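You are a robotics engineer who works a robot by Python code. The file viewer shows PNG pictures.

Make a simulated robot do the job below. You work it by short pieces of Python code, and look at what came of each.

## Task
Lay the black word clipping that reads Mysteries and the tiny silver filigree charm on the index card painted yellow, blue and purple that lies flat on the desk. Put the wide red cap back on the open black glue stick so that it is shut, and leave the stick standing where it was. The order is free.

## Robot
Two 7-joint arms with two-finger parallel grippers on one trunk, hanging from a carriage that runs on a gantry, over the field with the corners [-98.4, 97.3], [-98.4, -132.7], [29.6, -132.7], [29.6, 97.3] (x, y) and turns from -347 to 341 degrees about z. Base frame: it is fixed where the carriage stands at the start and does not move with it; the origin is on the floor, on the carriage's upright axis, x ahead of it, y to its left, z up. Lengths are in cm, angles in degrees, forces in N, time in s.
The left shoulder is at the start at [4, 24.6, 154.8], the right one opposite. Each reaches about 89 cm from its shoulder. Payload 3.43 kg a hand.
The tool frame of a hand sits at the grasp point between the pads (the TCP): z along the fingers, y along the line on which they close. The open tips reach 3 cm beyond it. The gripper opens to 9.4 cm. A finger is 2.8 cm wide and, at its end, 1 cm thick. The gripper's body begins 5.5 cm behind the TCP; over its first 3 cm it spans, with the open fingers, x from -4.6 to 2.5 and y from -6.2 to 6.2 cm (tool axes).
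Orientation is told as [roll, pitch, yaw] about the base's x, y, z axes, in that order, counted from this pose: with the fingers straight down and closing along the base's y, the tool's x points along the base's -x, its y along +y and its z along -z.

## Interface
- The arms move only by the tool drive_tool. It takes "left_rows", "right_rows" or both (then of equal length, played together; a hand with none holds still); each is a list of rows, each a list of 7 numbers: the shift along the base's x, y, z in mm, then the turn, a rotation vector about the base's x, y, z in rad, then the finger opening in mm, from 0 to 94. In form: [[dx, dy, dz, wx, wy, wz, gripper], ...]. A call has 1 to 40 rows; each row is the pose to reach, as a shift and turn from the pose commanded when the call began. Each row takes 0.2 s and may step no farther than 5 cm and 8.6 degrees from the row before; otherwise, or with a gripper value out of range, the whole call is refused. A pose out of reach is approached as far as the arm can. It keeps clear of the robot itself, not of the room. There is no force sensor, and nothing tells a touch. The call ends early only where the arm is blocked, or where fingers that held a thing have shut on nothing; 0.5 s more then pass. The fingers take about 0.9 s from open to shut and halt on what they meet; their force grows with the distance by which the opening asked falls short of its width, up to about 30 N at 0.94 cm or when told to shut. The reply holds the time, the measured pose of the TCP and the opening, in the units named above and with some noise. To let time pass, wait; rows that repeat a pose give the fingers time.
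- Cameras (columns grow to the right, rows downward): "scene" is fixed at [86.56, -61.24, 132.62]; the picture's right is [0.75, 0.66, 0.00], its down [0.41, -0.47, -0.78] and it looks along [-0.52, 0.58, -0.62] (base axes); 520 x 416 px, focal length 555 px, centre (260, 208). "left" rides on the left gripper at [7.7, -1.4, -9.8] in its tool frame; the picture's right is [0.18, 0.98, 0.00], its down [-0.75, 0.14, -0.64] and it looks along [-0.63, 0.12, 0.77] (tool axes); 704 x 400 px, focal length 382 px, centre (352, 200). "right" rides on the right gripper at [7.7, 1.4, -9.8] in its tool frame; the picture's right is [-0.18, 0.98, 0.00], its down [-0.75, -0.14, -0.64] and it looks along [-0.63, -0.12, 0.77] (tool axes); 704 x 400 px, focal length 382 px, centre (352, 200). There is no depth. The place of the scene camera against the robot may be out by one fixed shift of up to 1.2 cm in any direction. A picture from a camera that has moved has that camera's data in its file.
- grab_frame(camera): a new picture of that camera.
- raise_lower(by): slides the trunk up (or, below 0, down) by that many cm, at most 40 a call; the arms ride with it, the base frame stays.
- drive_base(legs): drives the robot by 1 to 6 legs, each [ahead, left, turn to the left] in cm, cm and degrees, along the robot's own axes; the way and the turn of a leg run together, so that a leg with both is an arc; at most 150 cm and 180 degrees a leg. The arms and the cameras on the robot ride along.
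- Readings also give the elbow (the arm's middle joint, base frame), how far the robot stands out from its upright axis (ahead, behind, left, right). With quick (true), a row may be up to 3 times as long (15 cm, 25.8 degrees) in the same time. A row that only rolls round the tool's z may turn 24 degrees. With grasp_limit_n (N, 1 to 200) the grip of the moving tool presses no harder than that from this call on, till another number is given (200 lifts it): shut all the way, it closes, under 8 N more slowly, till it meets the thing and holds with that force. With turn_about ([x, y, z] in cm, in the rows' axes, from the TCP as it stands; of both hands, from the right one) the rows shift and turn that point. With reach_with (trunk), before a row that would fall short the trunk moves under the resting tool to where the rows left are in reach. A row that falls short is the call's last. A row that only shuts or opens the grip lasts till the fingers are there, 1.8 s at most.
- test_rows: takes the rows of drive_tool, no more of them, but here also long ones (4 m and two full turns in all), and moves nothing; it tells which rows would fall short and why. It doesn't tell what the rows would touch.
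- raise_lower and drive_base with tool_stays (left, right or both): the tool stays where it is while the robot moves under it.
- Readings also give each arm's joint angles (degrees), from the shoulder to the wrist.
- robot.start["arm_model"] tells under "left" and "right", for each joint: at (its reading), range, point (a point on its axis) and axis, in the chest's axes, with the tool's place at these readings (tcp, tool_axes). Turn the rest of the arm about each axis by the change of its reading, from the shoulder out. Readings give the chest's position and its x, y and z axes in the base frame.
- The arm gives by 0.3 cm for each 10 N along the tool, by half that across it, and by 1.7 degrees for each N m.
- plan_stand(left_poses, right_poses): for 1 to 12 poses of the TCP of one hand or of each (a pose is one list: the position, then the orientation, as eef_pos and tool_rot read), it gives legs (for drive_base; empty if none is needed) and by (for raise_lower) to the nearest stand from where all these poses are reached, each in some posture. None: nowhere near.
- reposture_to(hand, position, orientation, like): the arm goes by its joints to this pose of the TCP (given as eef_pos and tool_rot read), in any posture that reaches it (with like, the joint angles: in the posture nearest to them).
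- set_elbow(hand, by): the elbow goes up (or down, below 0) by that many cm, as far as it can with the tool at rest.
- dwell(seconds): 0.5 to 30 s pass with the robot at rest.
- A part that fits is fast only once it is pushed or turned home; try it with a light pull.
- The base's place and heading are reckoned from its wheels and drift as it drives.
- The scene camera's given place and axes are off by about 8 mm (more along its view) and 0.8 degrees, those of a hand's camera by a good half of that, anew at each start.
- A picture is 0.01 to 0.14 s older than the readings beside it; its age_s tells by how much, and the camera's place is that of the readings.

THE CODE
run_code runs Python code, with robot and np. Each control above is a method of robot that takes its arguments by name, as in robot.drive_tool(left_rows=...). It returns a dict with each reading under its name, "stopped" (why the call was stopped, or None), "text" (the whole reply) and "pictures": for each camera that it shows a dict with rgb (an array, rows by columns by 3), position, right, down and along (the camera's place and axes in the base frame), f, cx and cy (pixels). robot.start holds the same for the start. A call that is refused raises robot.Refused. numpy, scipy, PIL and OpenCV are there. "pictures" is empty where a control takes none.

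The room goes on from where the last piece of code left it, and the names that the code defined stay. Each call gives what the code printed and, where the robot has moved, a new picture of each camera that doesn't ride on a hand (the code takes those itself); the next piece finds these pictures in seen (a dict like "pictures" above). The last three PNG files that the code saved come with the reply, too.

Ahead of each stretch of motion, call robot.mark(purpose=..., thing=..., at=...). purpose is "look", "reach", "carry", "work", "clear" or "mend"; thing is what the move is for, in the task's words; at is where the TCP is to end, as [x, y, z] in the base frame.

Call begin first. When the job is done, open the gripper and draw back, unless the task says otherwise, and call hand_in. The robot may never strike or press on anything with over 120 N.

Request:
begin()

```text
The code runs in /workdir/runs/start0.
clock: 0.0
left_eef_pos: [45.85, 6.57, 102.14]
left_tool_rot: [0.0, 0.0, 0.0]
left_finger_gap: 9.4
left_joint angles: [9.8, -4.3, -22.2, 82.7, -3.4, -93.4, 26.0]
left_elbow: [12.48, 20.86, 122.3]
right_eef_pos: [38.99, -33.25, 104.6]
right_tool_rot: [0.0, -0.1, 0.0]
right_finger_gap: 9.41
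right_joint angles: [-5.3, -1.3, 13.7, 104.9, -0.1, -99.4, -13.6]
right_elbow: [3.67, -24.59, 120.77]
trunk travel left (down, up): [-78.1, 0.0]
robot x, y, heading: [-0.31, 0.21, 0.2]
stands out: [51.0, 9.4, 30.8, 39.4]
chest position: [0.05, 0.02, 154.76]
chest axes: [[1.0, 0.0, 0.0], [0.0, 1.0, 0.0], [0.0, 0.0, 1.0]]
at 0 s; pictures: scene
```

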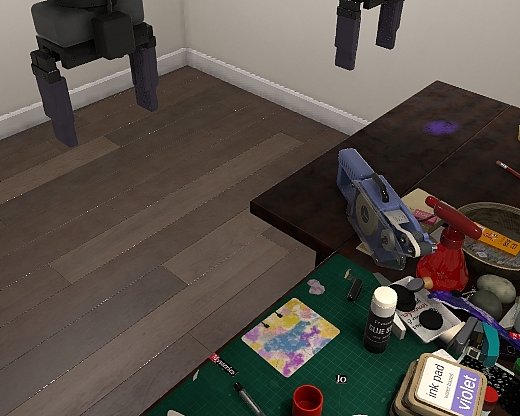

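```python
from PIL import Image
import cv2
print(robot.start.keys())
print(robot.start['text'])
print(robot.start['arm_model'])
def save(p,name,scale=1,crop=None):
    im=Image.fromarray(np.array(p['rgb']).astype(np.uint8))
    if crop: im=im.crop(crop)
    if scale!=1: im=im.resize((int(im.width*scale),int(im.height*scale)),Image.LANCZOS)
    im.save(name)
P={}
for c in ['scene','left','right']:
    r=robot.grab_frame(camera=c)
    P[c+'0']=r['pictures'][c]
    print(c,{k:v for k,v in r['pictures'][c].items() if k!='rgb'})
save(P['scene0'],'s.png',2.5)
save(P['left0'],'l.png',2)
save(P['right0'],'r.png',2)
```

```text
dict_keys(['stopped', 'text', 'clock', 'left_eef_pos', 'left_tool_rot', 'left_finger_gap', 'left_joint angles', 'left_elbow', 'right_eef_pos', 'right_tool_rot', 'right_finger_gap', 'right_joint angles', 'right_elbow', 'trunk travel left (down, up)', 'robot x, y, heading', 'stands out', 'chest position', 'chest axes', 'pictures', 'arm_model'])
clock: 0.0
left_eef_pos: [45.85, 6.57, 102.14]
left_tool_rot: [0.0, 0.0, 0.0]
left_finger_gap: 9.4
left_joint angles: [9.8, -4.3, -22.2, 82.7, -3.4, -93.4, 26.0]
left_elbow: [12.48, 20.86, 122.3]
right_eef_pos: [38.99, -33.25, 104.6]
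right_tool_rot: [0.0, -0.1, 0.0]
right_finger_gap: 9.41
right_joint angles: [-5.3, -1.3, 13.7, 104.9, -0.1, -99.4, -13.6]
right_elbow: [3.67, -24.59, 120.77]
trunk travel left (down, up): [-78.1, 0.0]
robot x, y, heading: [-0.31, 0.21, 0.2]
stands out: [51.0, 9.4, 30.8, 39.4]
chest position: [0.05, 0.02, 154.76]
chest axes: [[1.0, 0.0, 0.0], [0.0, 1.0, 0.0], [0.0, 0.0, 1.0]]
{'left': {'at': [9.8, -4.26, -22.19, 82.73, -3.43, -93.41, 26.0], 'range': [[-66.0, 170.0], [-23.0, 147.0], [-147.0, 147.0], [2.0, 144.0], [-84.0, 84.0], [-115.0, 115.0], [-172.0, 172.0]], 'point': [[4.0, 17.32, 0.0], [4.0, 24.62, 0.0], [5.73, 23.86, -9.99], [12.59, 20.92, -32.71], [38.85, 10.0, -34.15], [45.86, 6.58, -33.69], [45.86, 6.58, -39.19]], 'axis': [[0.0, -1.0, 0.0], [0.9854, 0.0, 0.1702], [-0.1697, 0.0744, 0.9827], [-0.3838, -0.9234, 0.0036], [-0.0535, 0.0261, 0.9982], [-0.4383, -0.8988, 0.0], [0.0, 0.0, 1.0]], 'slides': [False, False, False, False, False, False, False], 'tcp': [45.86, 6.58, -52.69], 'tool_axes': [[-1.0, 0.0, 0.0], [0.0, 1.0, 0.0], [0.0, 0.0, -1.0]]}, 'right': {'at': [-5.33, -1.32, 13.69, 104.9, -0.12, -99.41, -13.63], 'range': [[-66.0, 170.0], [-23.0, 147.0], [-147.0, 147.0], [2.0, 144.0], [-84.0, 84.0], [-115.0, 115.0], [-172.0, 172.0]], 'point': [[4.0, -17.32, 0.0], [4.0, -24.62, 0.0], [3.06, -24.38, -10.12], [3.88, -24.58, -34.02], [31.5, -31.33, -32.48], [38.99, -33.15, -31.2], [38.99, -33.15, -36.7]], 'axis': [[0.0, -1.0, 0.0], [-0.9957, 0.0, 0.0929], [-0.0929, 0.0231, -0.9954], [-0.2376, -0.9714, -0.0003], [0.1589, -0.0385, -0.9865], [-0.2356, -0.9719, 0.0], [0.0, 0.0, -1.0]], 'slides': [False, False, False, False, False, False, False], 'tcp': [38.99, -33.15, -50.2], 'tool_axes': [[-1.0, 0.0, 0.0], [0.0, 1.0, 0.0], [0.0, 0.0, -1.0]]}}
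scene {'position': array([ 86.56, -61.24, 132.62]), 'right': array([0.7473, 0.6645, 0.    ]), 'down': array([ 0.4142, -0.4658, -0.782 ]), 'along': array([-0.5196,  0.5844, -0.6233]), 'f': 554.9, 'cx': 260.0, 'cy': 208.0, 'age_s': 0.03}
left {'position': array([ 38.14,   5.09, 111.97]), 'right': array([-1.845e-01,  9.828e-01, -2.000e-04]), 'down': array([0.7533, 0.1416, 0.6423]), 'along': array([ 0.6312,  0.1183, -0.7665]), 'f': 381.5, 'cx': 352.0, 'cy': 200.0, 'age_s': 0.032}
right {'position': array([ 31.43, -31.68, 114.31]), 'right': array([ 0.1838,  0.983 , -0.    ]), 'down': array([ 0.7536, -0.1408,  0.6421]), 'along': array([ 0.6311, -0.1181, -0.7666]), 'f': 381.5, 'cx': 352.0, 'cy': 200.0, 'age_s': 0.038}
at 0 s; pictures: s.png, l.png, r.png
```

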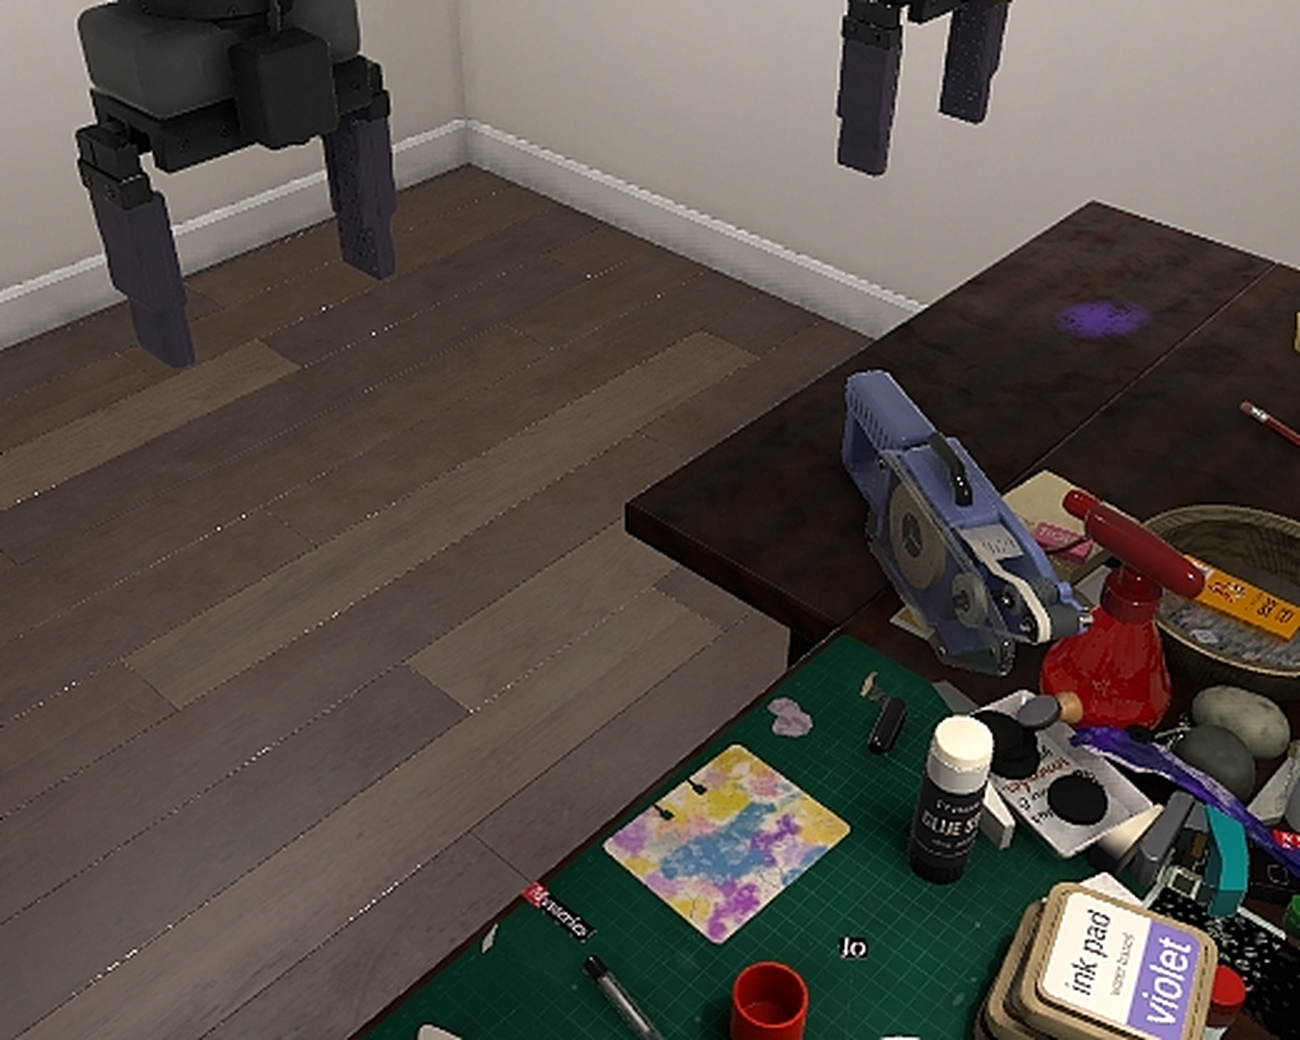

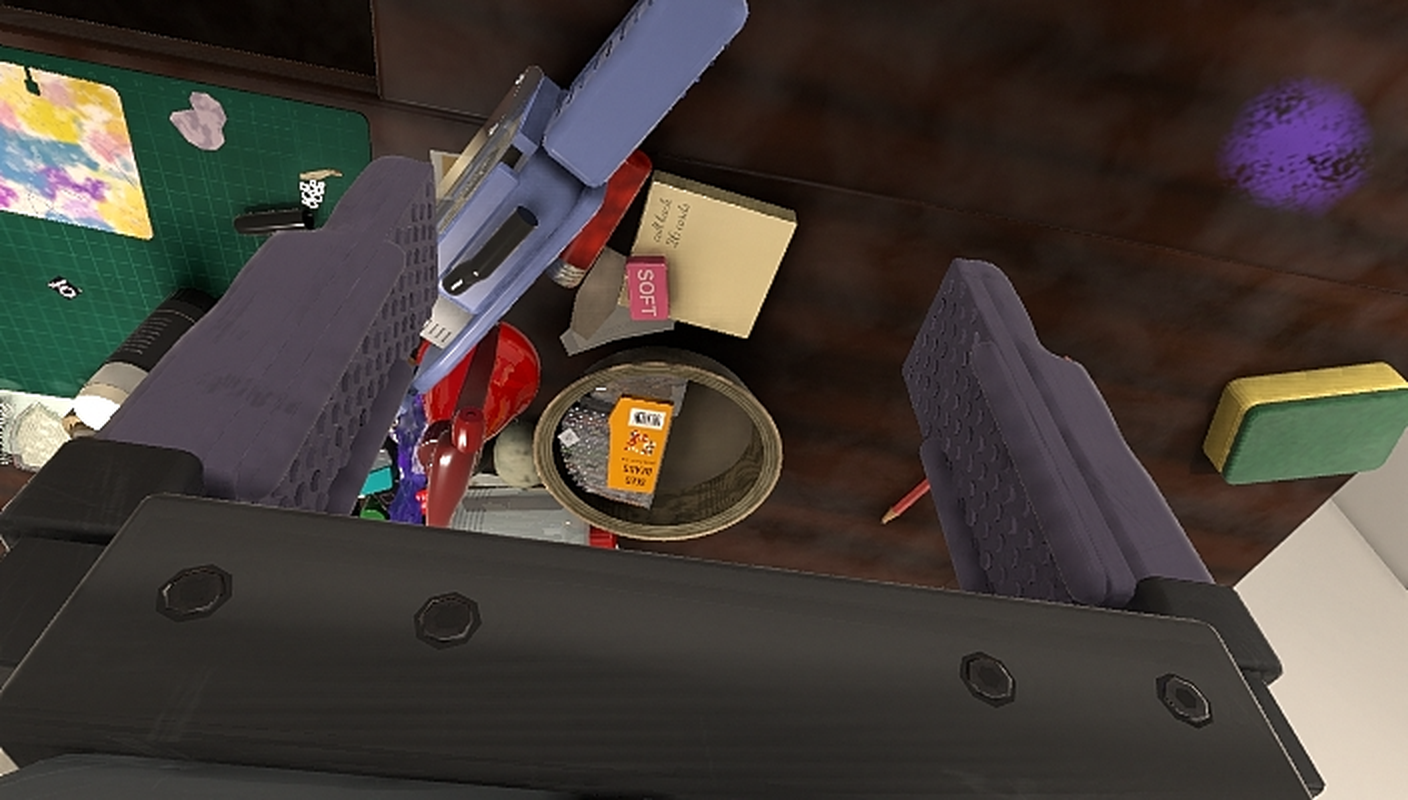

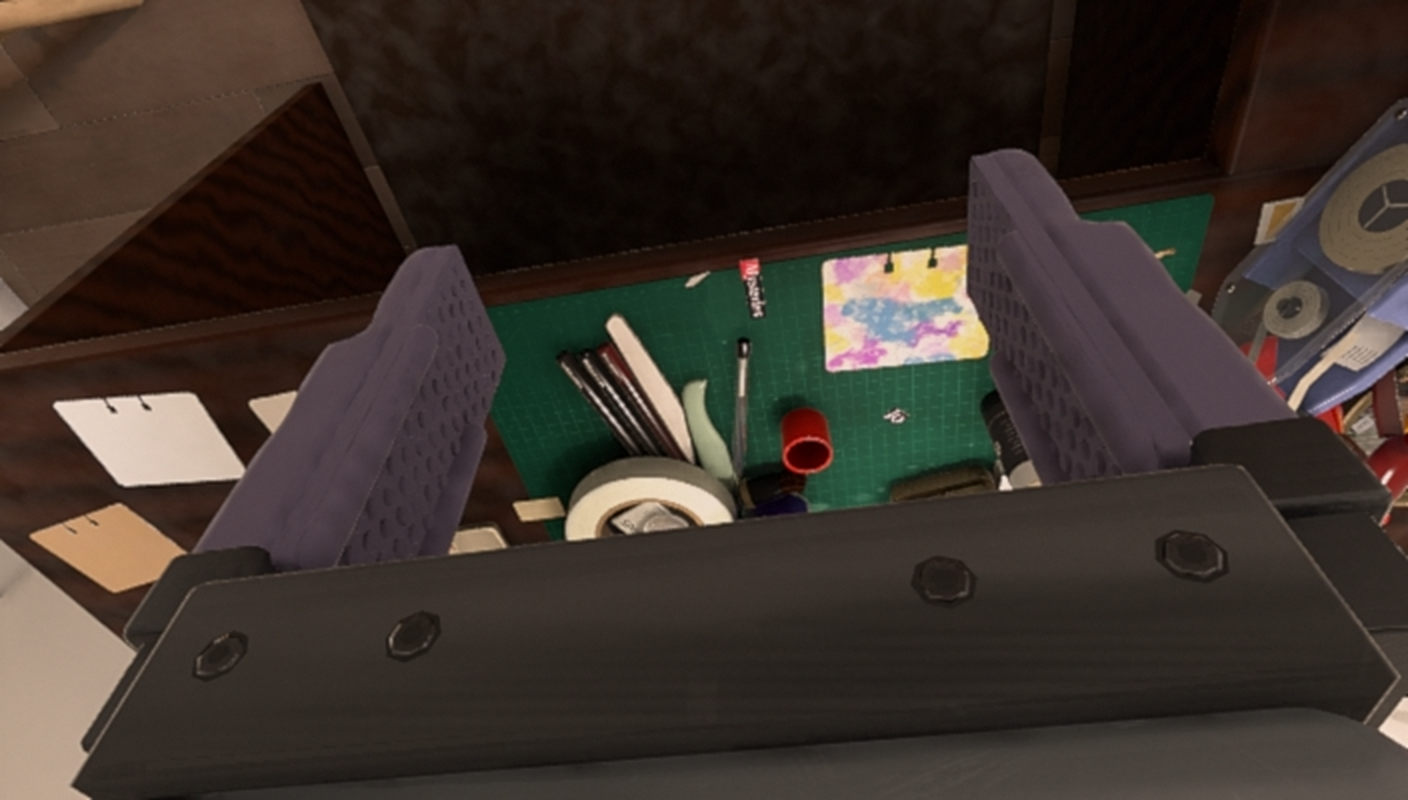

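```python
def avg(cam,n=8):
    ps=[robot.grab_frame(camera=cam)['pictures'][cam] for i in range(n)]
    p=dict(ps[-1]); p['rgb']=np.mean([np.array(q['rgb'],float) for q in ps],0)
    for k in ['position','right','down','along']:
        p[k]=np.mean([q[k] for q in ps],0)
    return p
for c in ['scene','left','right']:
    P[c+'0']=avg(c)
from PIL import ImageDraw
def zoom(p,name,crop,scale=8,gam=1.0,grid=10,pts=None):
    a=np.array(p['rgb'],float)
    a=255*(a/255)**gam
    im=Image.fromarray(a.clip(0,255).astype(np.uint8)).crop(crop)
    im=im.resize((int(im.width*scale),int(im.height*scale)),Image.BICUBIC)
    d=ImageDraw.Draw(im)
    if grid:
        for x in range((crop[0]//grid+1)*grid,crop[2],grid):
            d.line([((x-crop[0])*scale,0),((x-crop[0])*scale,8)],fill=(255,255,0)); d.text(((x-crop[0])*scale+2,8),str(x),fill=(255,255,0))
        for y in range((crop[1]//grid+1)*grid,crop[3],grid):
            d.line([(0,(y-crop[1])*scale),(8,(y-crop[1])*scale)],fill=(255,255,0)); d.text((10,(y-crop[1])*scale-4),str(y),fill=(255,255,0))
    if pts is not None:
        for (u,v) in pts:
            x=(u-crop[0])*scale;y=(v-crop[1])*scale
            d.ellipse([x-1.5,y-1.5,x+1.5,y+1.5],fill=(0,255,255))
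    im.save(name)
zoom(P['scene0'],'s.png',(180,250,420,416),6,0.7)
zoom(P['left0'],'l.png',(0,10,230,230),6,0.7)
zoom(P['right0'],'r.png',(320,100,540,270),6,0.7)
```

```text
at 0 s; pictures: s.png, l.png, r.png
```

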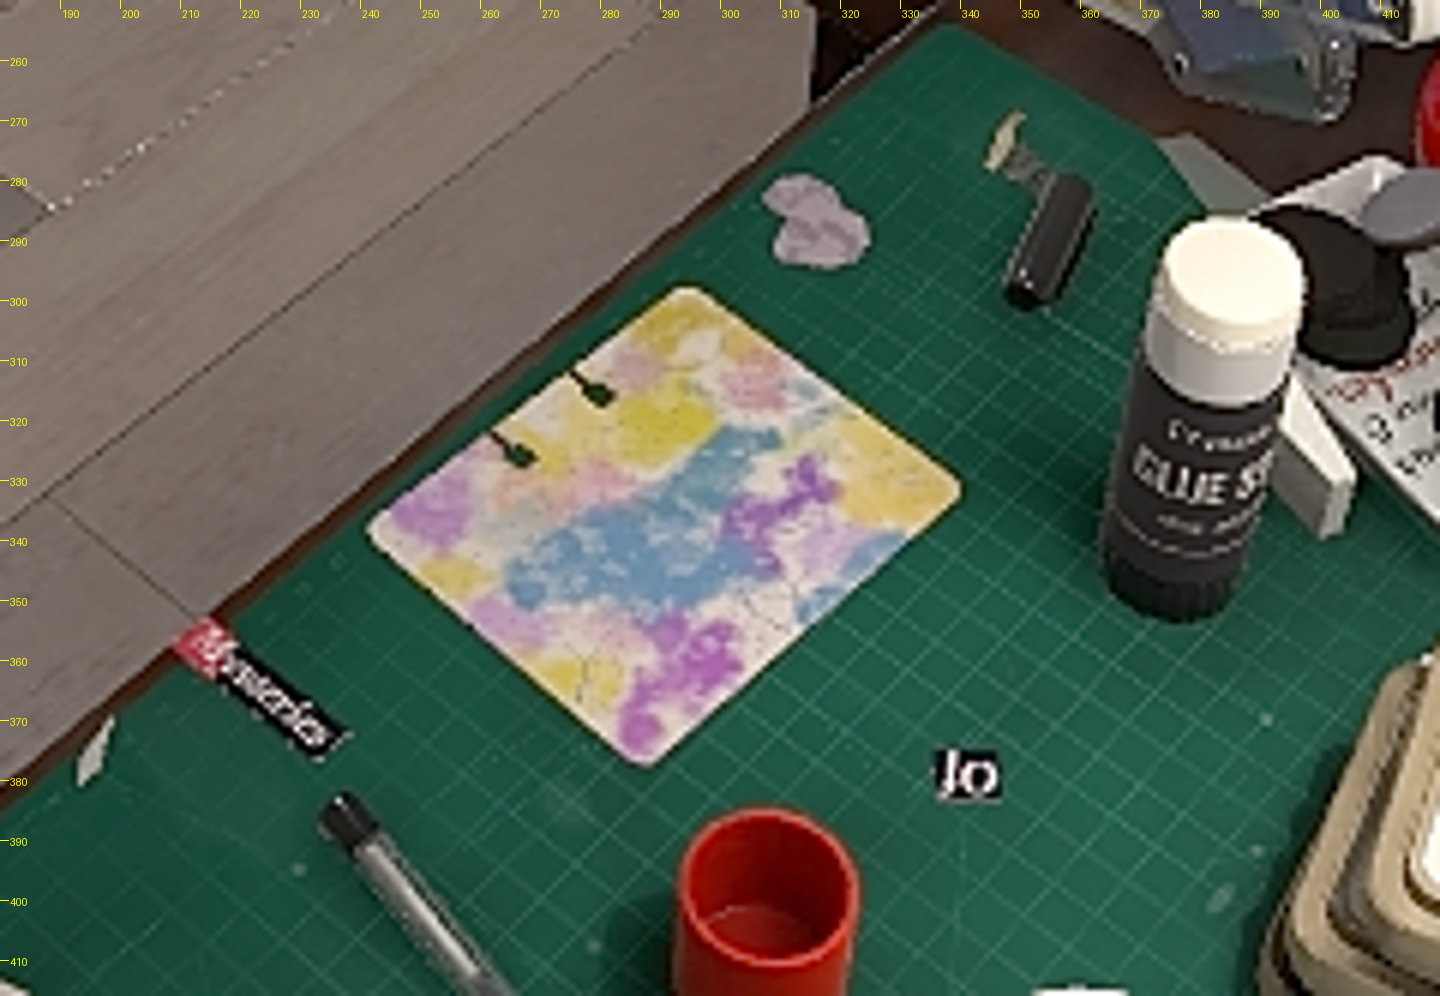

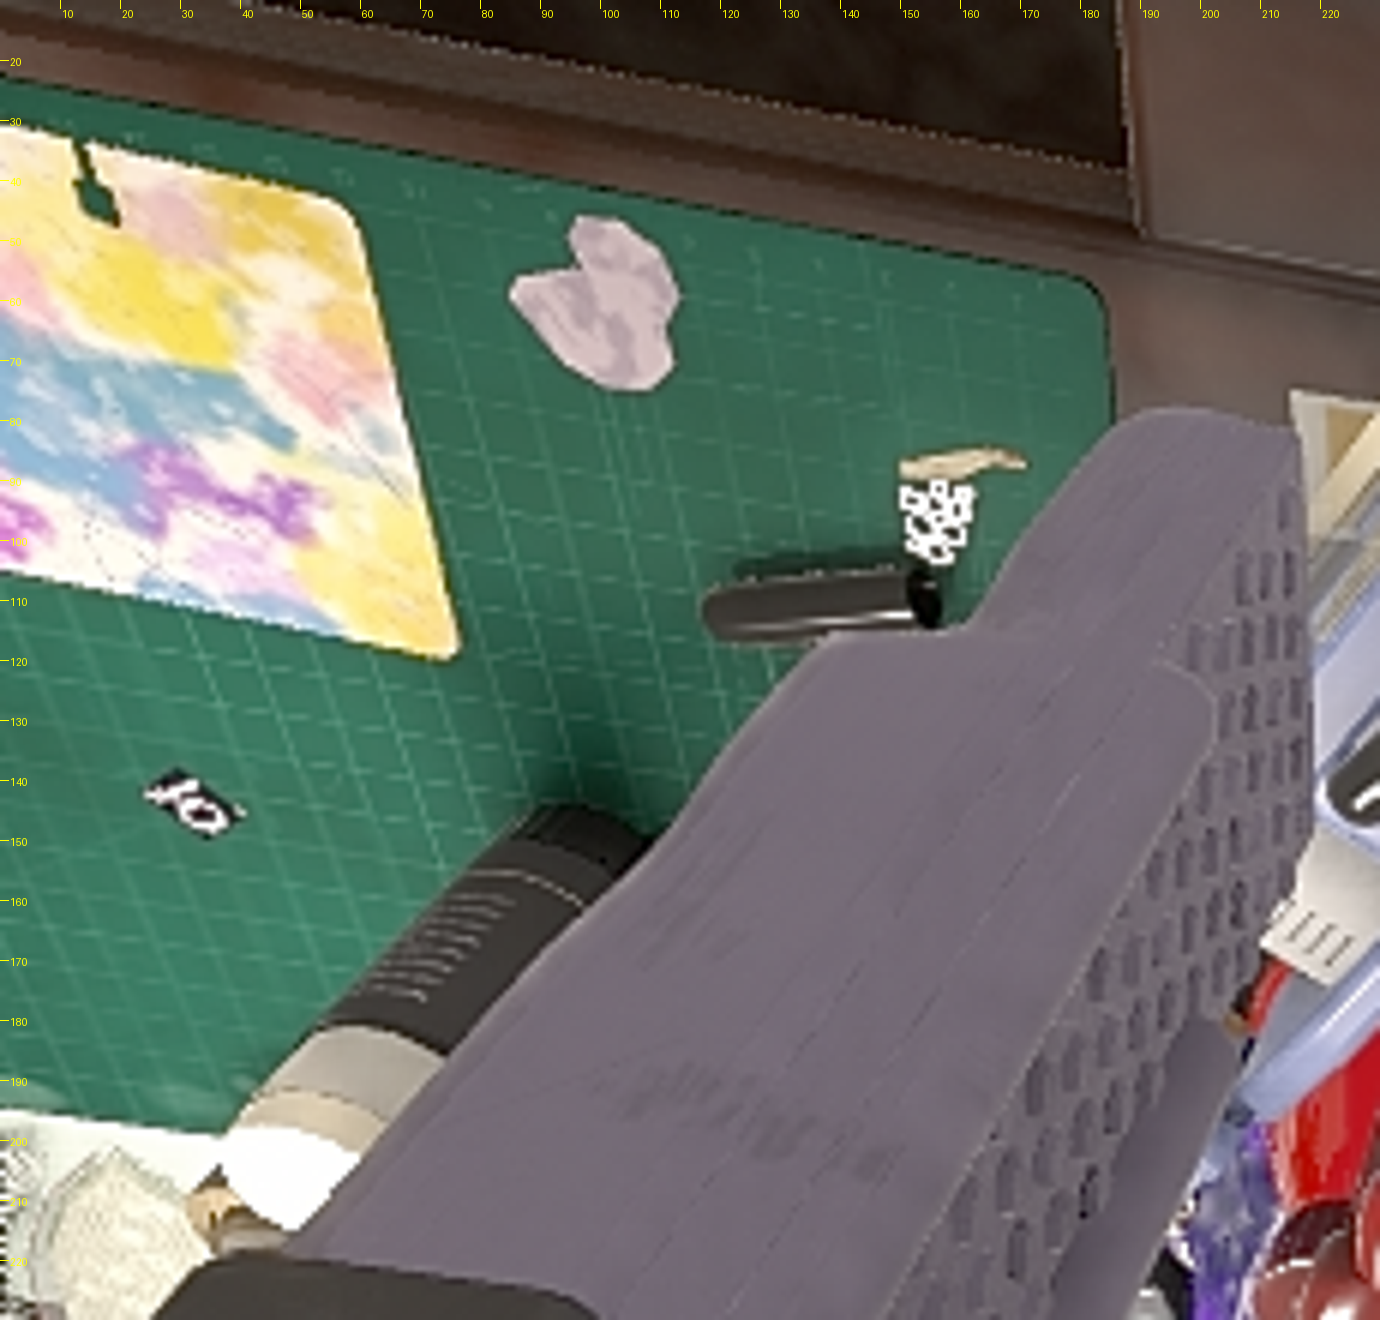

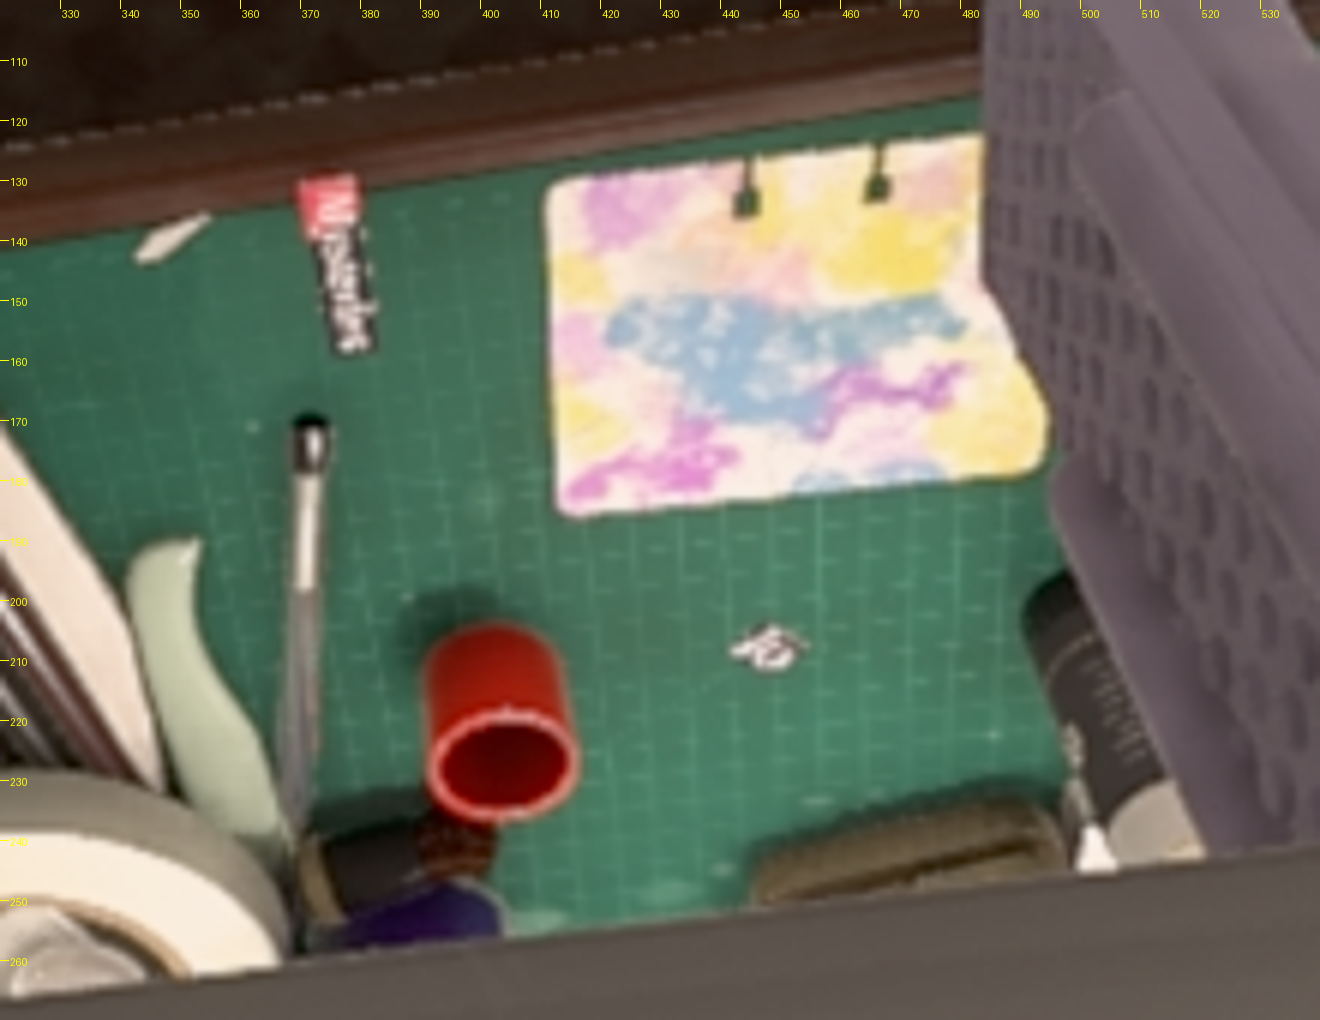

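```python
np.set_printoptions(precision=2,suppress=True)
def ray(p,u,v):
    d=np.array(p['along'])+np.array(p['right'])*(u-p['cx'])/p['f']+np.array(p['down'])*(v-p['cy'])/p['f']
    return np.array(p['position'],float),d/np.linalg.norm(d)
def tri(obs):
    A=np.zeros((3,3));b=np.zeros(3);R=[]
    for p,u,v in obs:
        o,d=ray(p,u,v);M=np.eye(3)-np.outer(d,d);A+=M;b+=M@o;R.append((o,M))
    x=np.linalg.solve(A,b)
    return x,np.array([np.linalg.norm(M@(x-o)) for o,M in R])
def onz(p,u,v,z):
    o,d=ray(p,u,v);return o+d*(z-o[2])/d[2]
def proj(p,X):
    d=np.array(X,float)-p['position'];z=d@p['along']
    return np.stack([p['cx']+p['f']*(d@p['right'])/z,p['cy']+p['f']*(d@p['down'])/z],-1)
S,L,Rr=P['scene0'],P['left0'],P['right0']
for n,o in {'slot2':[(S,279.7,315.5),(L,16,44),(Rr,466.2,131.3)],'to':[(S,341.3,379),(L,32,143.5),(Rr,448,208)],'purple':[(S,316,330),(L,48,95),(Rr,476,164)]}.items():
    print(n,tri(o),tri(o[:2]),tri(o[1:]),tri([o[0],o[2]]))
print('slot1',tri([(S,266.7,325.7),(Rr,444.3,133.7)]))
print('charm',tri([(S,351,277.7),(L,156,96.5)]))
print('M',tri([(S,214,358),(Rr,375,134)]))
print('s',tri([(S,235.7,374.3),(Rr,379.3,159)]))
print('cap top',tri([(S,308,397.8),(Rr,403.7,227.3)]))
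print('glue top',tri([(S,385.3,295),(L,50,207)]))
def ortho(p,name,xr,yr,z,ppc=30,gam=0.7):
    # picture: columns = +y, rows = +x
    xs=np.arange(xr[0],xr[1],1/ppc);ys=np.arange(yr[0],yr[1],1/ppc)
    X,Y=np.meshgrid(xs,ys,indexing='ij')
    uv=proj(p,np.stack([X,Y,np.full_like(X,z)],-1))
    a=cv2.remap(np.array(p['rgb'],np.float32),(uv[...,0]-.5).astype(np.float32),(uv[...,1]-.5).astype(np.float32),cv2.INTER_CUBIC).clip(0,255)
    im=Image.fromarray((255*(a/255)**gam).astype(np.uint8));d=ImageDraw.Draw(im)
    st=1 if ppc>=40 else 2 if ppc>=20 else 5
    for x in range(int(np.ceil(xr[0])),int(xr[1])+1):
        if x%st==0: d.line([(0,(x-xr[0])*ppc),(8,(x-xr[0])*ppc)],fill=(255,255,0));d.text((10,(x-xr[0])*ppc-5),str(x),fill=(255,255,0))
    for y in range(int(np.ceil(yr[0])),int(yr[1])+1):
        if y%st==0: d.line([((y-yr[0])*ppc,0),((y-yr[0])*ppc,8)],fill=(255,255,0));d.text(((y-yr[0])*ppc-6,10),str(y),fill=(255,255,0))
    for x in range(int(np.ceil(xr[0])),int(xr[1])+1):
        for y in range(int(np.ceil(yr[0])),int(yr[1])+1):
            if x%st==0 and y%st==0: d.ellipse([(y-yr[0])*ppc-1,(x-xr[0])*ppc-1,(y-yr[0])*ppc+1,(x-xr[0])*ppc+1],fill=(0,255,255))
    if name: im.save(name)
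    return a
```

```text
slot2 (array([ 55.66, -23.06,  75.47]), array([0.41, 0.49, 0.24])) (array([ 55.72, -23.25,  75.43]), array([0.42, 0.42])) (array([ 55.13, -22.97,  76.17]), array([0.08, 0.08])) (array([ 55.9 , -22.74,  75.06]), array([0.03, 0.03]))
to (array([ 67.34, -25.49,  75.2 ]), array([0.44, 0.61, 0.37])) (array([ 67.41, -25.76,  75.13]), array([0.48, 0.48])) (array([ 66.4 , -25.27,  76.1 ]), array([0.14, 0.14])) (array([ 67.69, -25.15,  74.84]), array([0.1, 0.1]))
purple (array([ 60.66, -21.8 ,  75.35]), array([0.47, 0.55, 0.24])) (array([ 60.73, -21.99,  75.32]), array([0.49, 0.49])) (array([ 59.98, -21.76,  76.06]), array([0.09, 0.09])) (array([ 60.94, -21.44,  74.94]), array([0.02, 0.02]))
slot1 (array([ 55.75, -25.25,  75.09]), array([0.01, 0.01]))
charm (array([ 58.85, -11.2 ,  75.36]), array([0.47, 0.47]))
M (array([ 54.23, -33.32,  75.1 ]), array([0.12, 0.12]))
s (array([ 57.85, -33.27,  75.07]), array([0.07, 0.07]))
cap top (array([ 67.31, -31.49,  77.84]), array([0.07, 0.07]))
glue top (array([ 67.69, -18.82,  84.29]), array([0.52, 0.52]))
at 0 s; pictures: none, as the robot has not moved
```

```python
_=ortho(S,'s.png',(45,85),(-48,5),75.3,24)
_=ortho(L,'l.png',(45,85),(-48,5),75.8,24)
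_=ortho(Rr,'r.png',(45,85),(-58,-5),75.8,24)
```

```text
at 0 s; pictures: s.png, l.png, r.png
```

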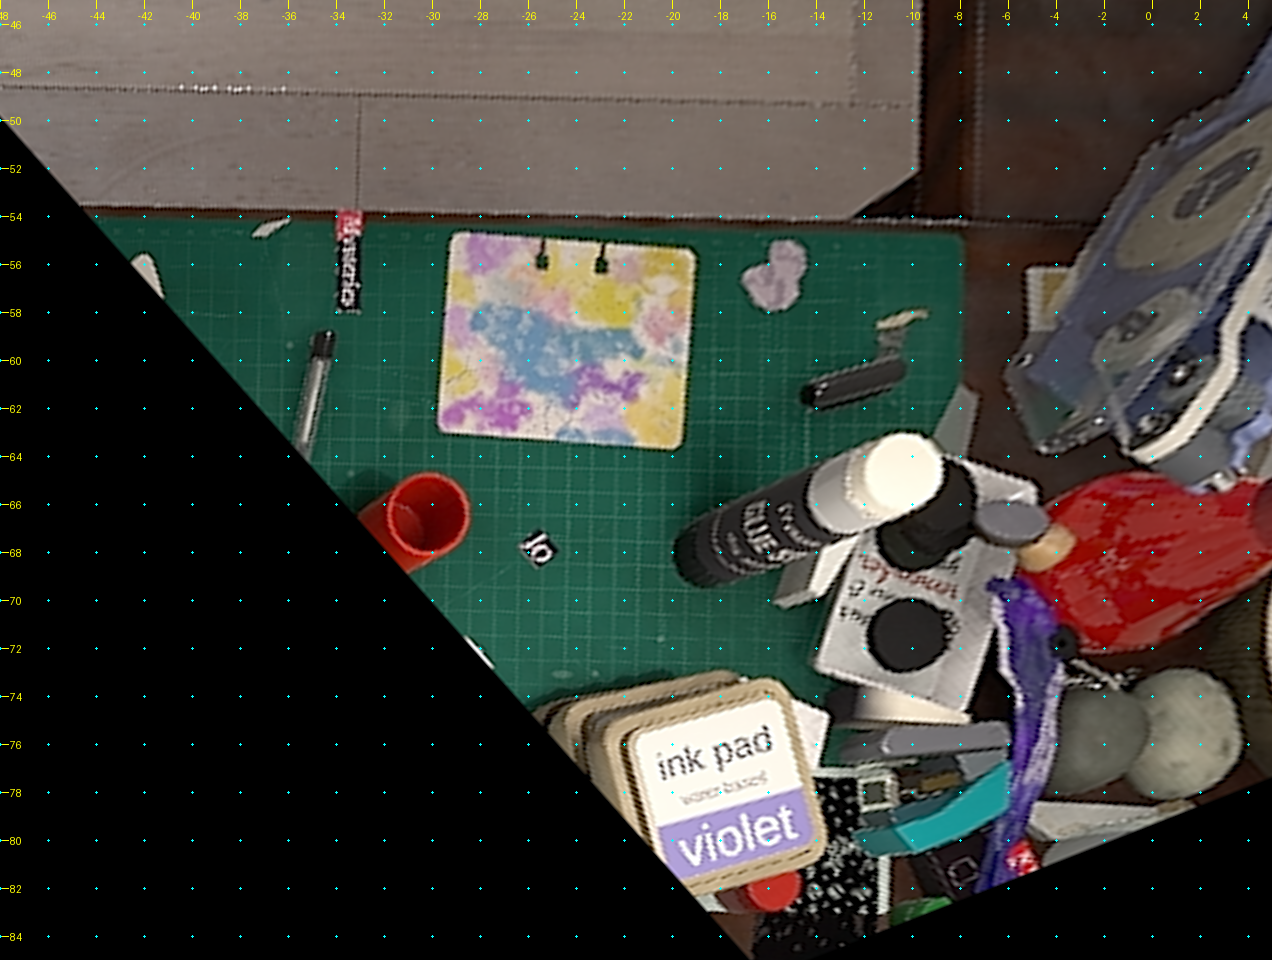

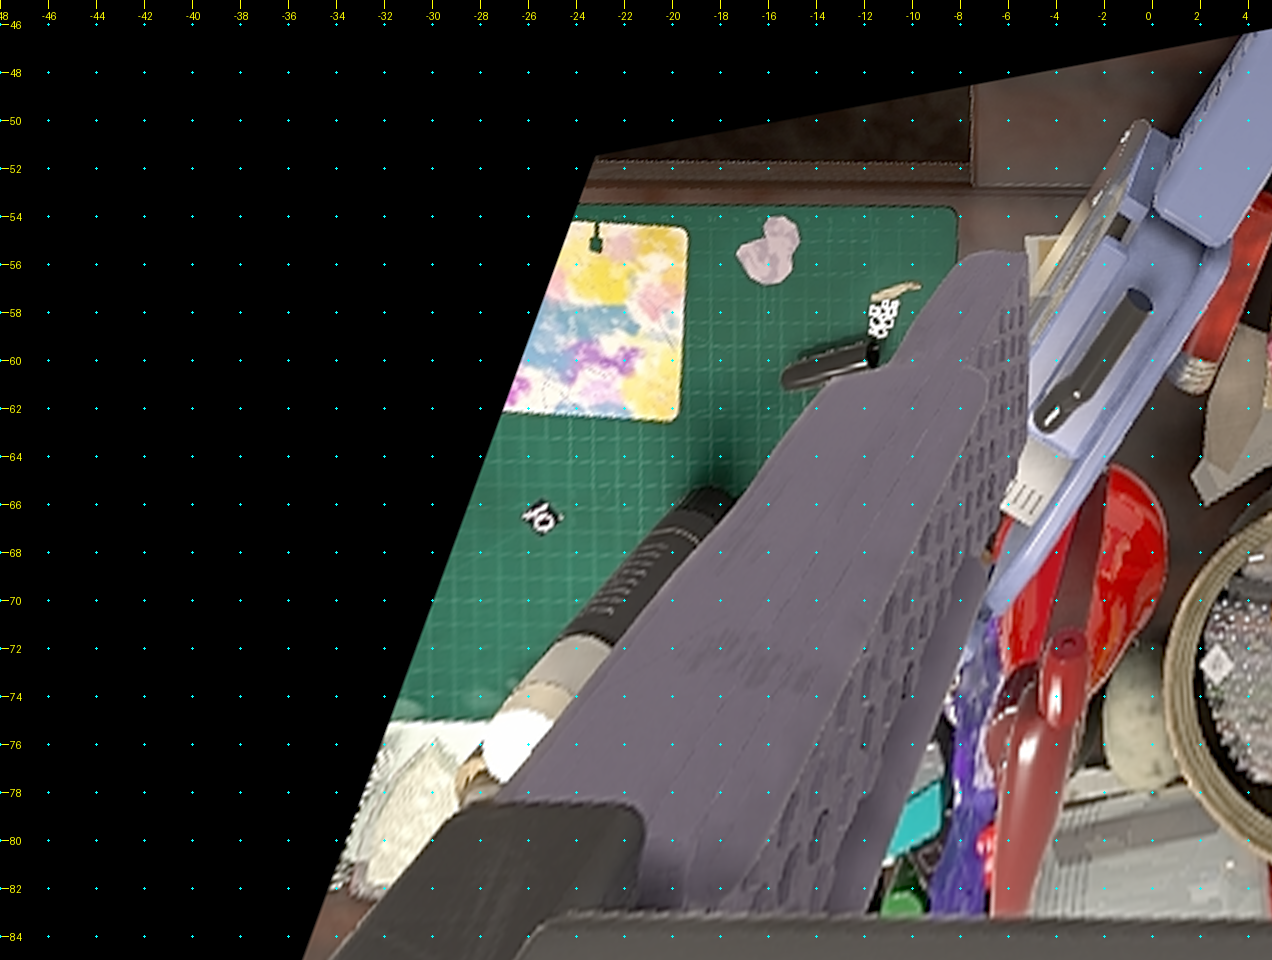

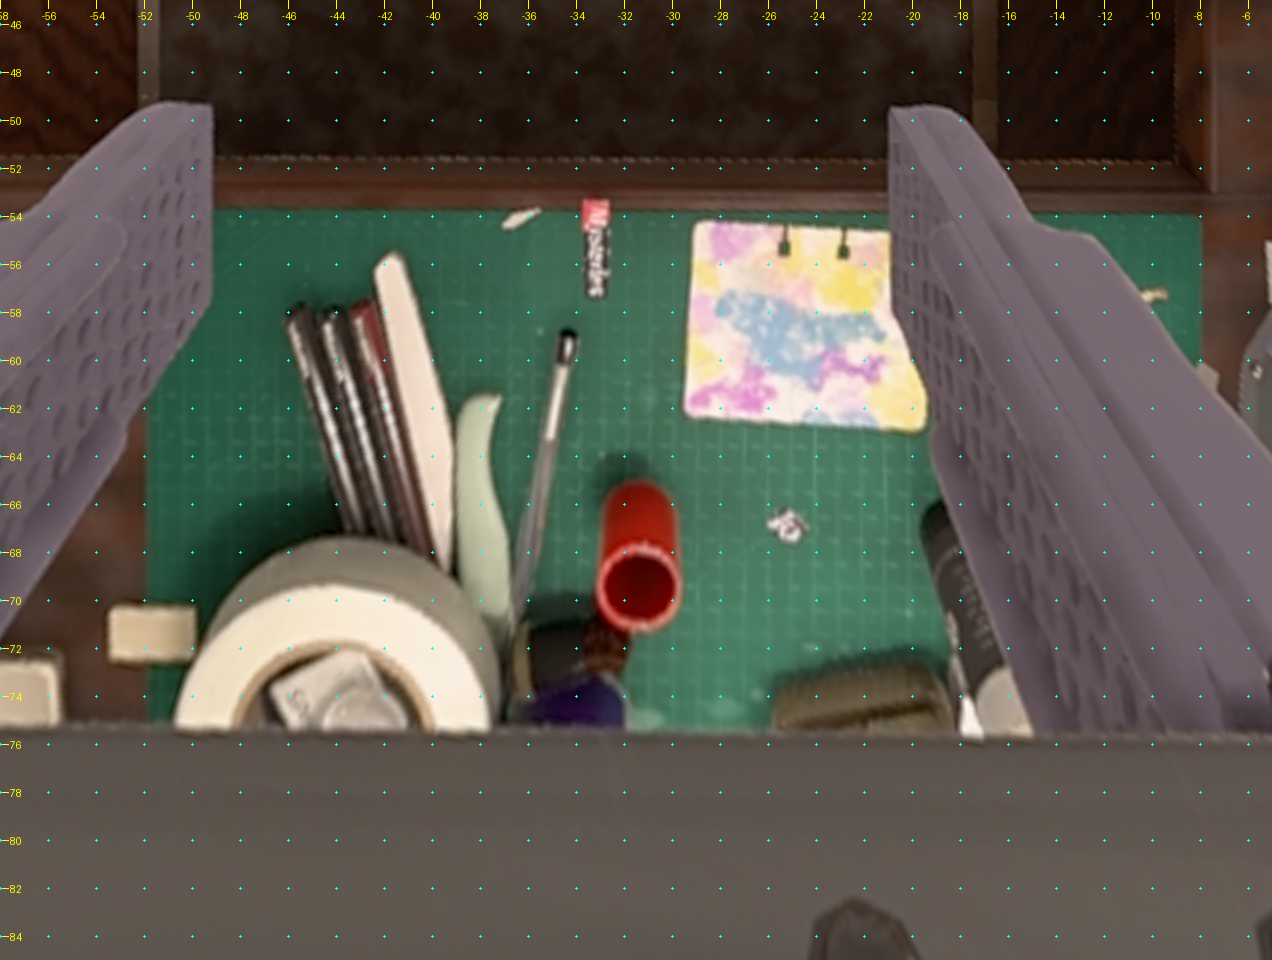

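```python
from scipy.spatial.transform import Rotation as Rot
from scipy.optimize import least_squares
zoom(S,'s.png',(10,0,180,160),7,0.5)
zoom(S,'l.png',(320,0,420,80),10,0.5)
zoom(S,'r.png',(320,130,520,416),4.5,0.7)
print(robot.plan_stand(left_poses=[[58.3,-11.2,78.8,0,0,0],[58,-22,79,0,0,0],[66.8,-18.3,86,0,0,0]],right_poses=[[55.4,-33.2,78.8,0,0,0],[66.5,-31.3,80,0,0,0]])['text'])
print('spray nozzle',tri([(S,431,201),(L,235,207)]))
print('gun lever',tri([(S,375,175),(L,263,108)]))
print('gun lever',tri([(S,385,201),(L,225,143)]))
print('desk corner',onz(S,250,201,75.1))
```

```text
legs: [[15.0, -15.0, 0.0]]
by: -40.0
spray nozzle (array([63.59, -0.91, 85.42]), array([0.71, 0.71]))
gun lever (array([53.54,  1.07, 84.21]), array([0.63, 0.63]))
gun lever (array([57.74, -2.31, 83.41]), array([0.42, 0.42]))
desk corner [36.09 -7.01 75.1 ]
at 0 s; pictures: scene, s.png, l.png, r.png
```

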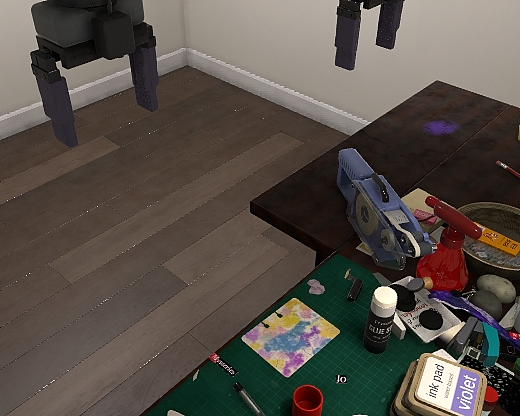

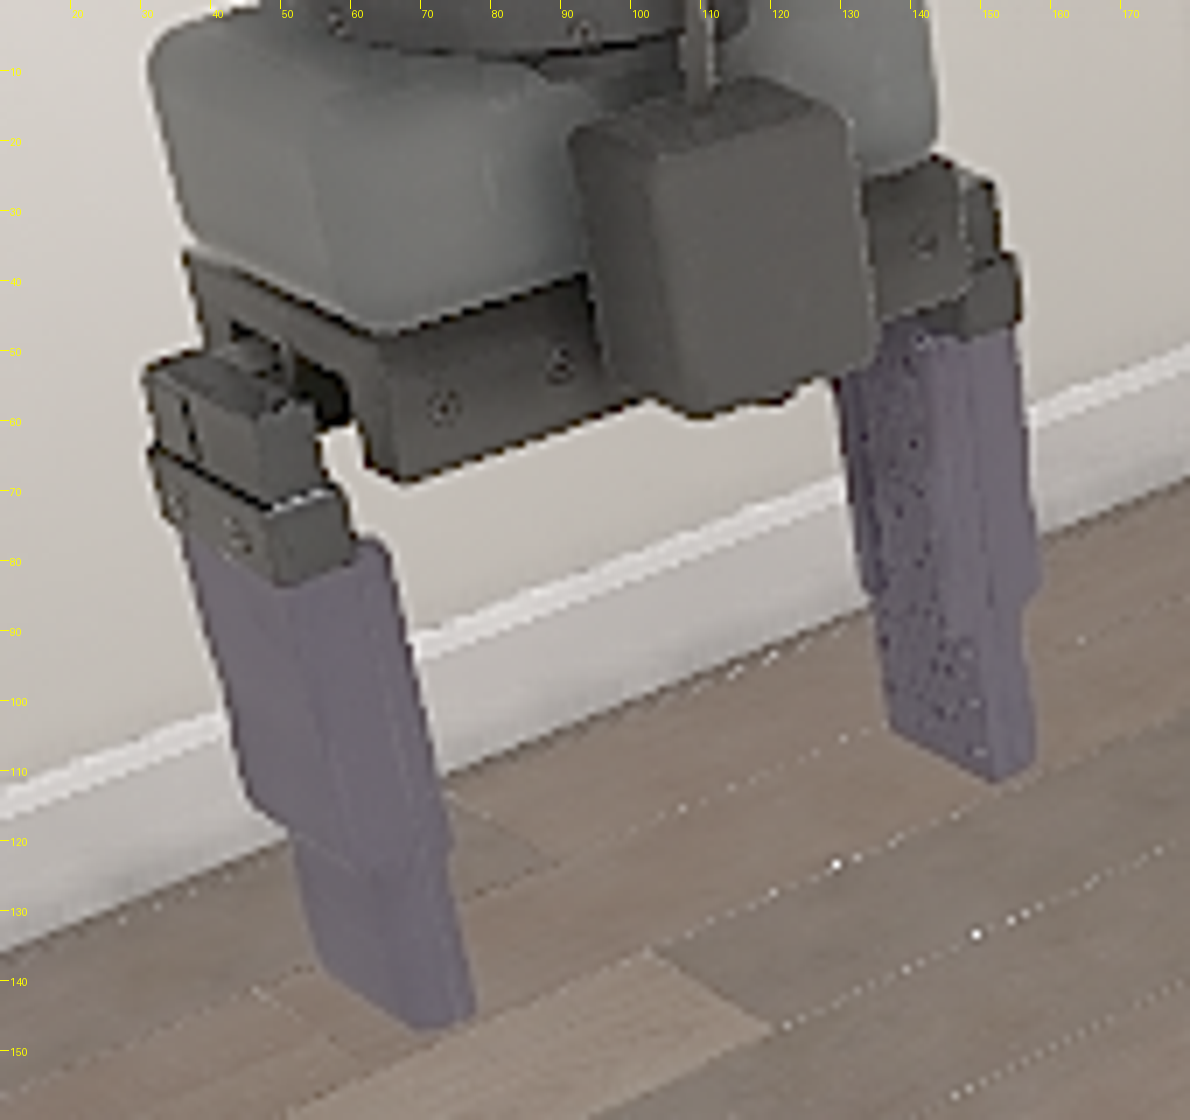

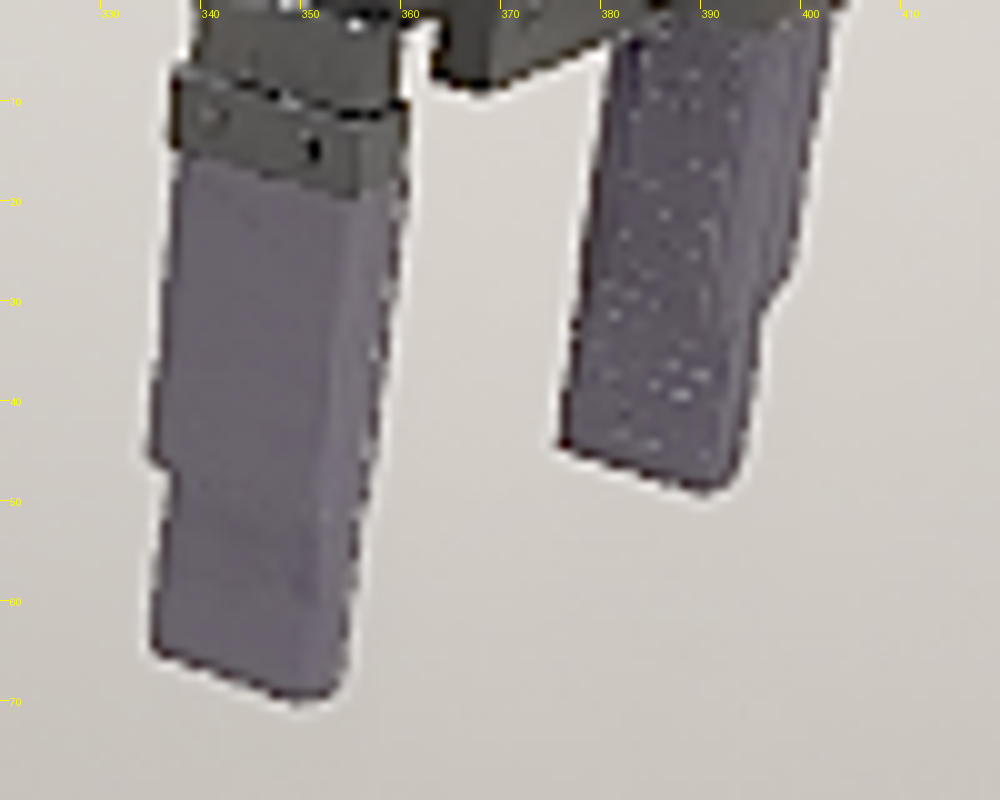

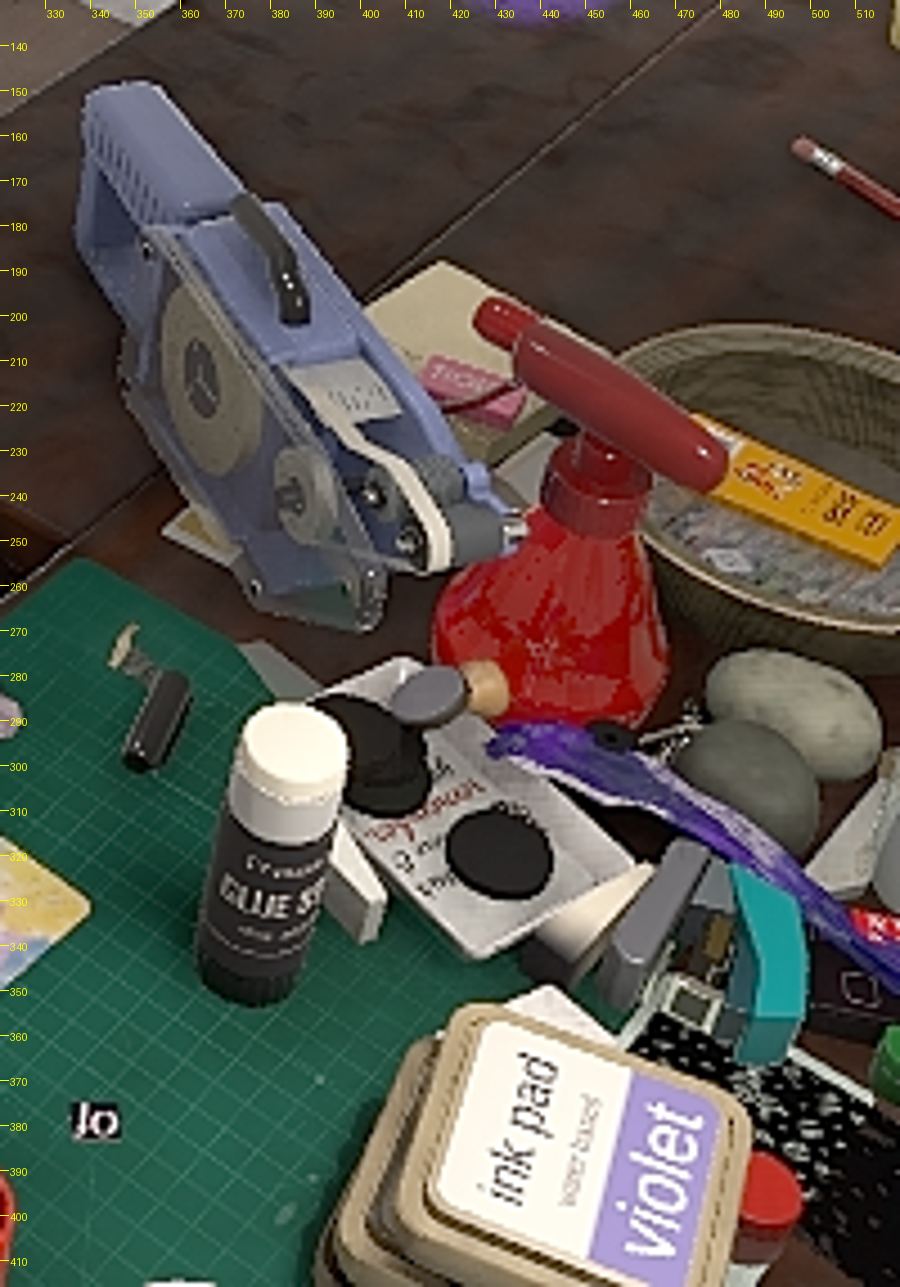

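```python
AM=robot.start['arm_model']
R0=np.diag([-1.,1,-1])
def Rrpy(r,p,y): return Rot.from_euler('xyz',[r,p,y],degrees=True).as_matrix()@R0
def rpy(R): return Rot.from_matrix(R@R0.T).as_euler('xyz',degrees=True)
def fk(h,q,full=False):
    m=AM[h];R=np.eye(3);t=np.zeros(3);pts=[]
    for i in range(7):
        a=np.array(m['axis'][i]);a=a/np.linalg.norm(a);p=np.array(m['point'][i])
        pts.append(R@p+t)
        Ri=Rot.from_rotvec(a*np.radians(q[i]-m['at'][i])).as_matrix()
        t=R@(p-Ri@p)+t;R=R@Ri
    out=(R@np.array(m['tcp'])+t,R@np.array(m['tool_axes']).T)
    return out+(pts,) if full else out
def ik(h,pos,R,chest,q0,w=0.004):
    rg=np.array(AM[h]['range']);q0=np.clip(q0,rg[:,0]+.01,rg[:,1]-.01)
    def f(q):
        p,Rq=fk(h,q)
        return np.r_[p+chest-pos,20*Rot.from_matrix(Rq@R.T).as_rotvec(),w*(q-q0)]
    s=least_squares(f,q0,bounds=(rg[:,0],rg[:,1]),max_nfev=40)
    return s.x,np.linalg.norm(s.fun[:6])
def frame(z,x):
    z=np.array(z,float);z/=np.linalg.norm(z);x=np.array(x,float);x=x-z*(x@z);x/=np.linalg.norm(x)
    return np.c_[x,np.cross(z,x),z]
for chest in [np.array([15,-20,135.]),np.array([18,-20,140.])]:
    print(chest)
    for h,seq in {'right':[([55.4,-33.2,78.8],R0),([66.5,-31.3,80.5],R0),([62,-25,95],Rrpy(45,0,0)),([60,-22,102],Rrpy(80,0,0))],
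              'left':[([58.3,-11.2,78.8],Rrpy(0,15,0)),([58.3,-11.2,78.8],Rrpy(0,-15,0)),([58.3,-22,78.8],R0),([66.8,-18.3,86],R0),([62,-15,95],Rrpy(-45,0,0)),([60,-18,102],Rrpy(-100,0,0))]}.items():
        q=np.array(AM[h]['at'])
        for pos,R in seq:
            q,e=ik(h,np.array(pos),R,chest,q);print(h,pos,q.round(0),round(e,2),fk(h,q,True)[2][3]+chest)
```

```text
[ 15. -20. 135.]
right [55.4, -33.2, 78.8] [ -2.   1. -20.  91.  11. -90.   9.] 0.0 [ 21.02 -43.88 101.05]
right [66.5, -31.3, 80.5] [ 17.  -5. -16.  70.   9. -88.   8.] 0.0 [ 31.79 -40.6  103.73]
right [62, -25, 95] [  14.  -23.    2.   92.   59. -115.  -53.] 0.33 [ 29.57 -31.5  105.44]
right [60, -22, 102] [   7.  -23.  -12.  110.   84. -115.  -56.] 10.92 [ 25.56 -30.79 104.62]
left [58.3, -11.2, 78.8] [  12.   -8.  -14.   72.   -5. -100.   20.] 0.0 [ 28.98  -0.86 102.94]
left [58.3, -11.2, 78.8] [  1.   7. -33.  91.   6. -76.  27.] 0.0 [ 22.4    7.11 101.24]
left [58.3, -22, 78.8] [ 12.  -9. -34.  72.   6. -87.  29.] 0.0 [ 28.43  -2.18 103.03]
left [66.8, -18.3, 86] [ 22. -10. -24.  70.   3. -94.  23.] 0.0 [ 34.1   -2.68 105.4 ]
left [62, -15, 95] [  14.  -23.    2.   92.   59. -115.  -53.] 0.33 [ 29.56  -8.5  105.44]
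left [60, -18, 102] [   4.  -23.  -14.  116.   84. -115.  -50.] 17.11 [ 24.21  -9.31 104.4 ]
[ 18. -20. 140.]
right [55.4, -33.2, 78.8] [ -5.  -0. -20.  87.  15. -82.   5.] 0.0 [ 21.8  -43.37 106.  ]
right [66.5, -31.3, 80.5] [ 13.  -6. -16.  67.  12. -81.   5.] 0.0 [ 32.56 -40.31 107.95]
right [62, -25, 95] [  11.  -23.    3.   89.   71. -113.  -68.] 0.02 [ 30.89 -31.55 109.87]
right [60, -22, 102] [   2.  -23.  -10.  108.   84. -115.  -63.] 10.9 [ 26.17 -30.86 109.17]
left [58.3, -11.2, 78.8] [  9.  -7. -15.  68.  -5. -93.  22.] 0.0 [ 30.2   -0.32 107.35]
left [58.3, -11.2, 78.8] [ -2.   7. -35.  86.  10. -68.  26.] 0.0 [ 23.51   7.11 106.1 ]
left [58.3, -22, 78.8] [  9.  -8. -35.  67.   9. -79.  27.] 0.0 [ 29.65  -2.17 107.55]
left [66.8, -18.3, 86] [ 17.  -9. -26.  69.   6. -88.  22.] 0.0 [ 34.64  -2.16 109.15]
left [62, -15, 95] [ 19.  15. -18.  85. -84. -27. 105.] 0.01 [ 35.29  12.7  109.74]
left [60, -18, 102] [ 14.  12. -13.  68. -84.  26.  82.] 0.01 [ 33.2   10.91 108.5 ]
at 0 s; pictures: none, as the robot has not moved
```

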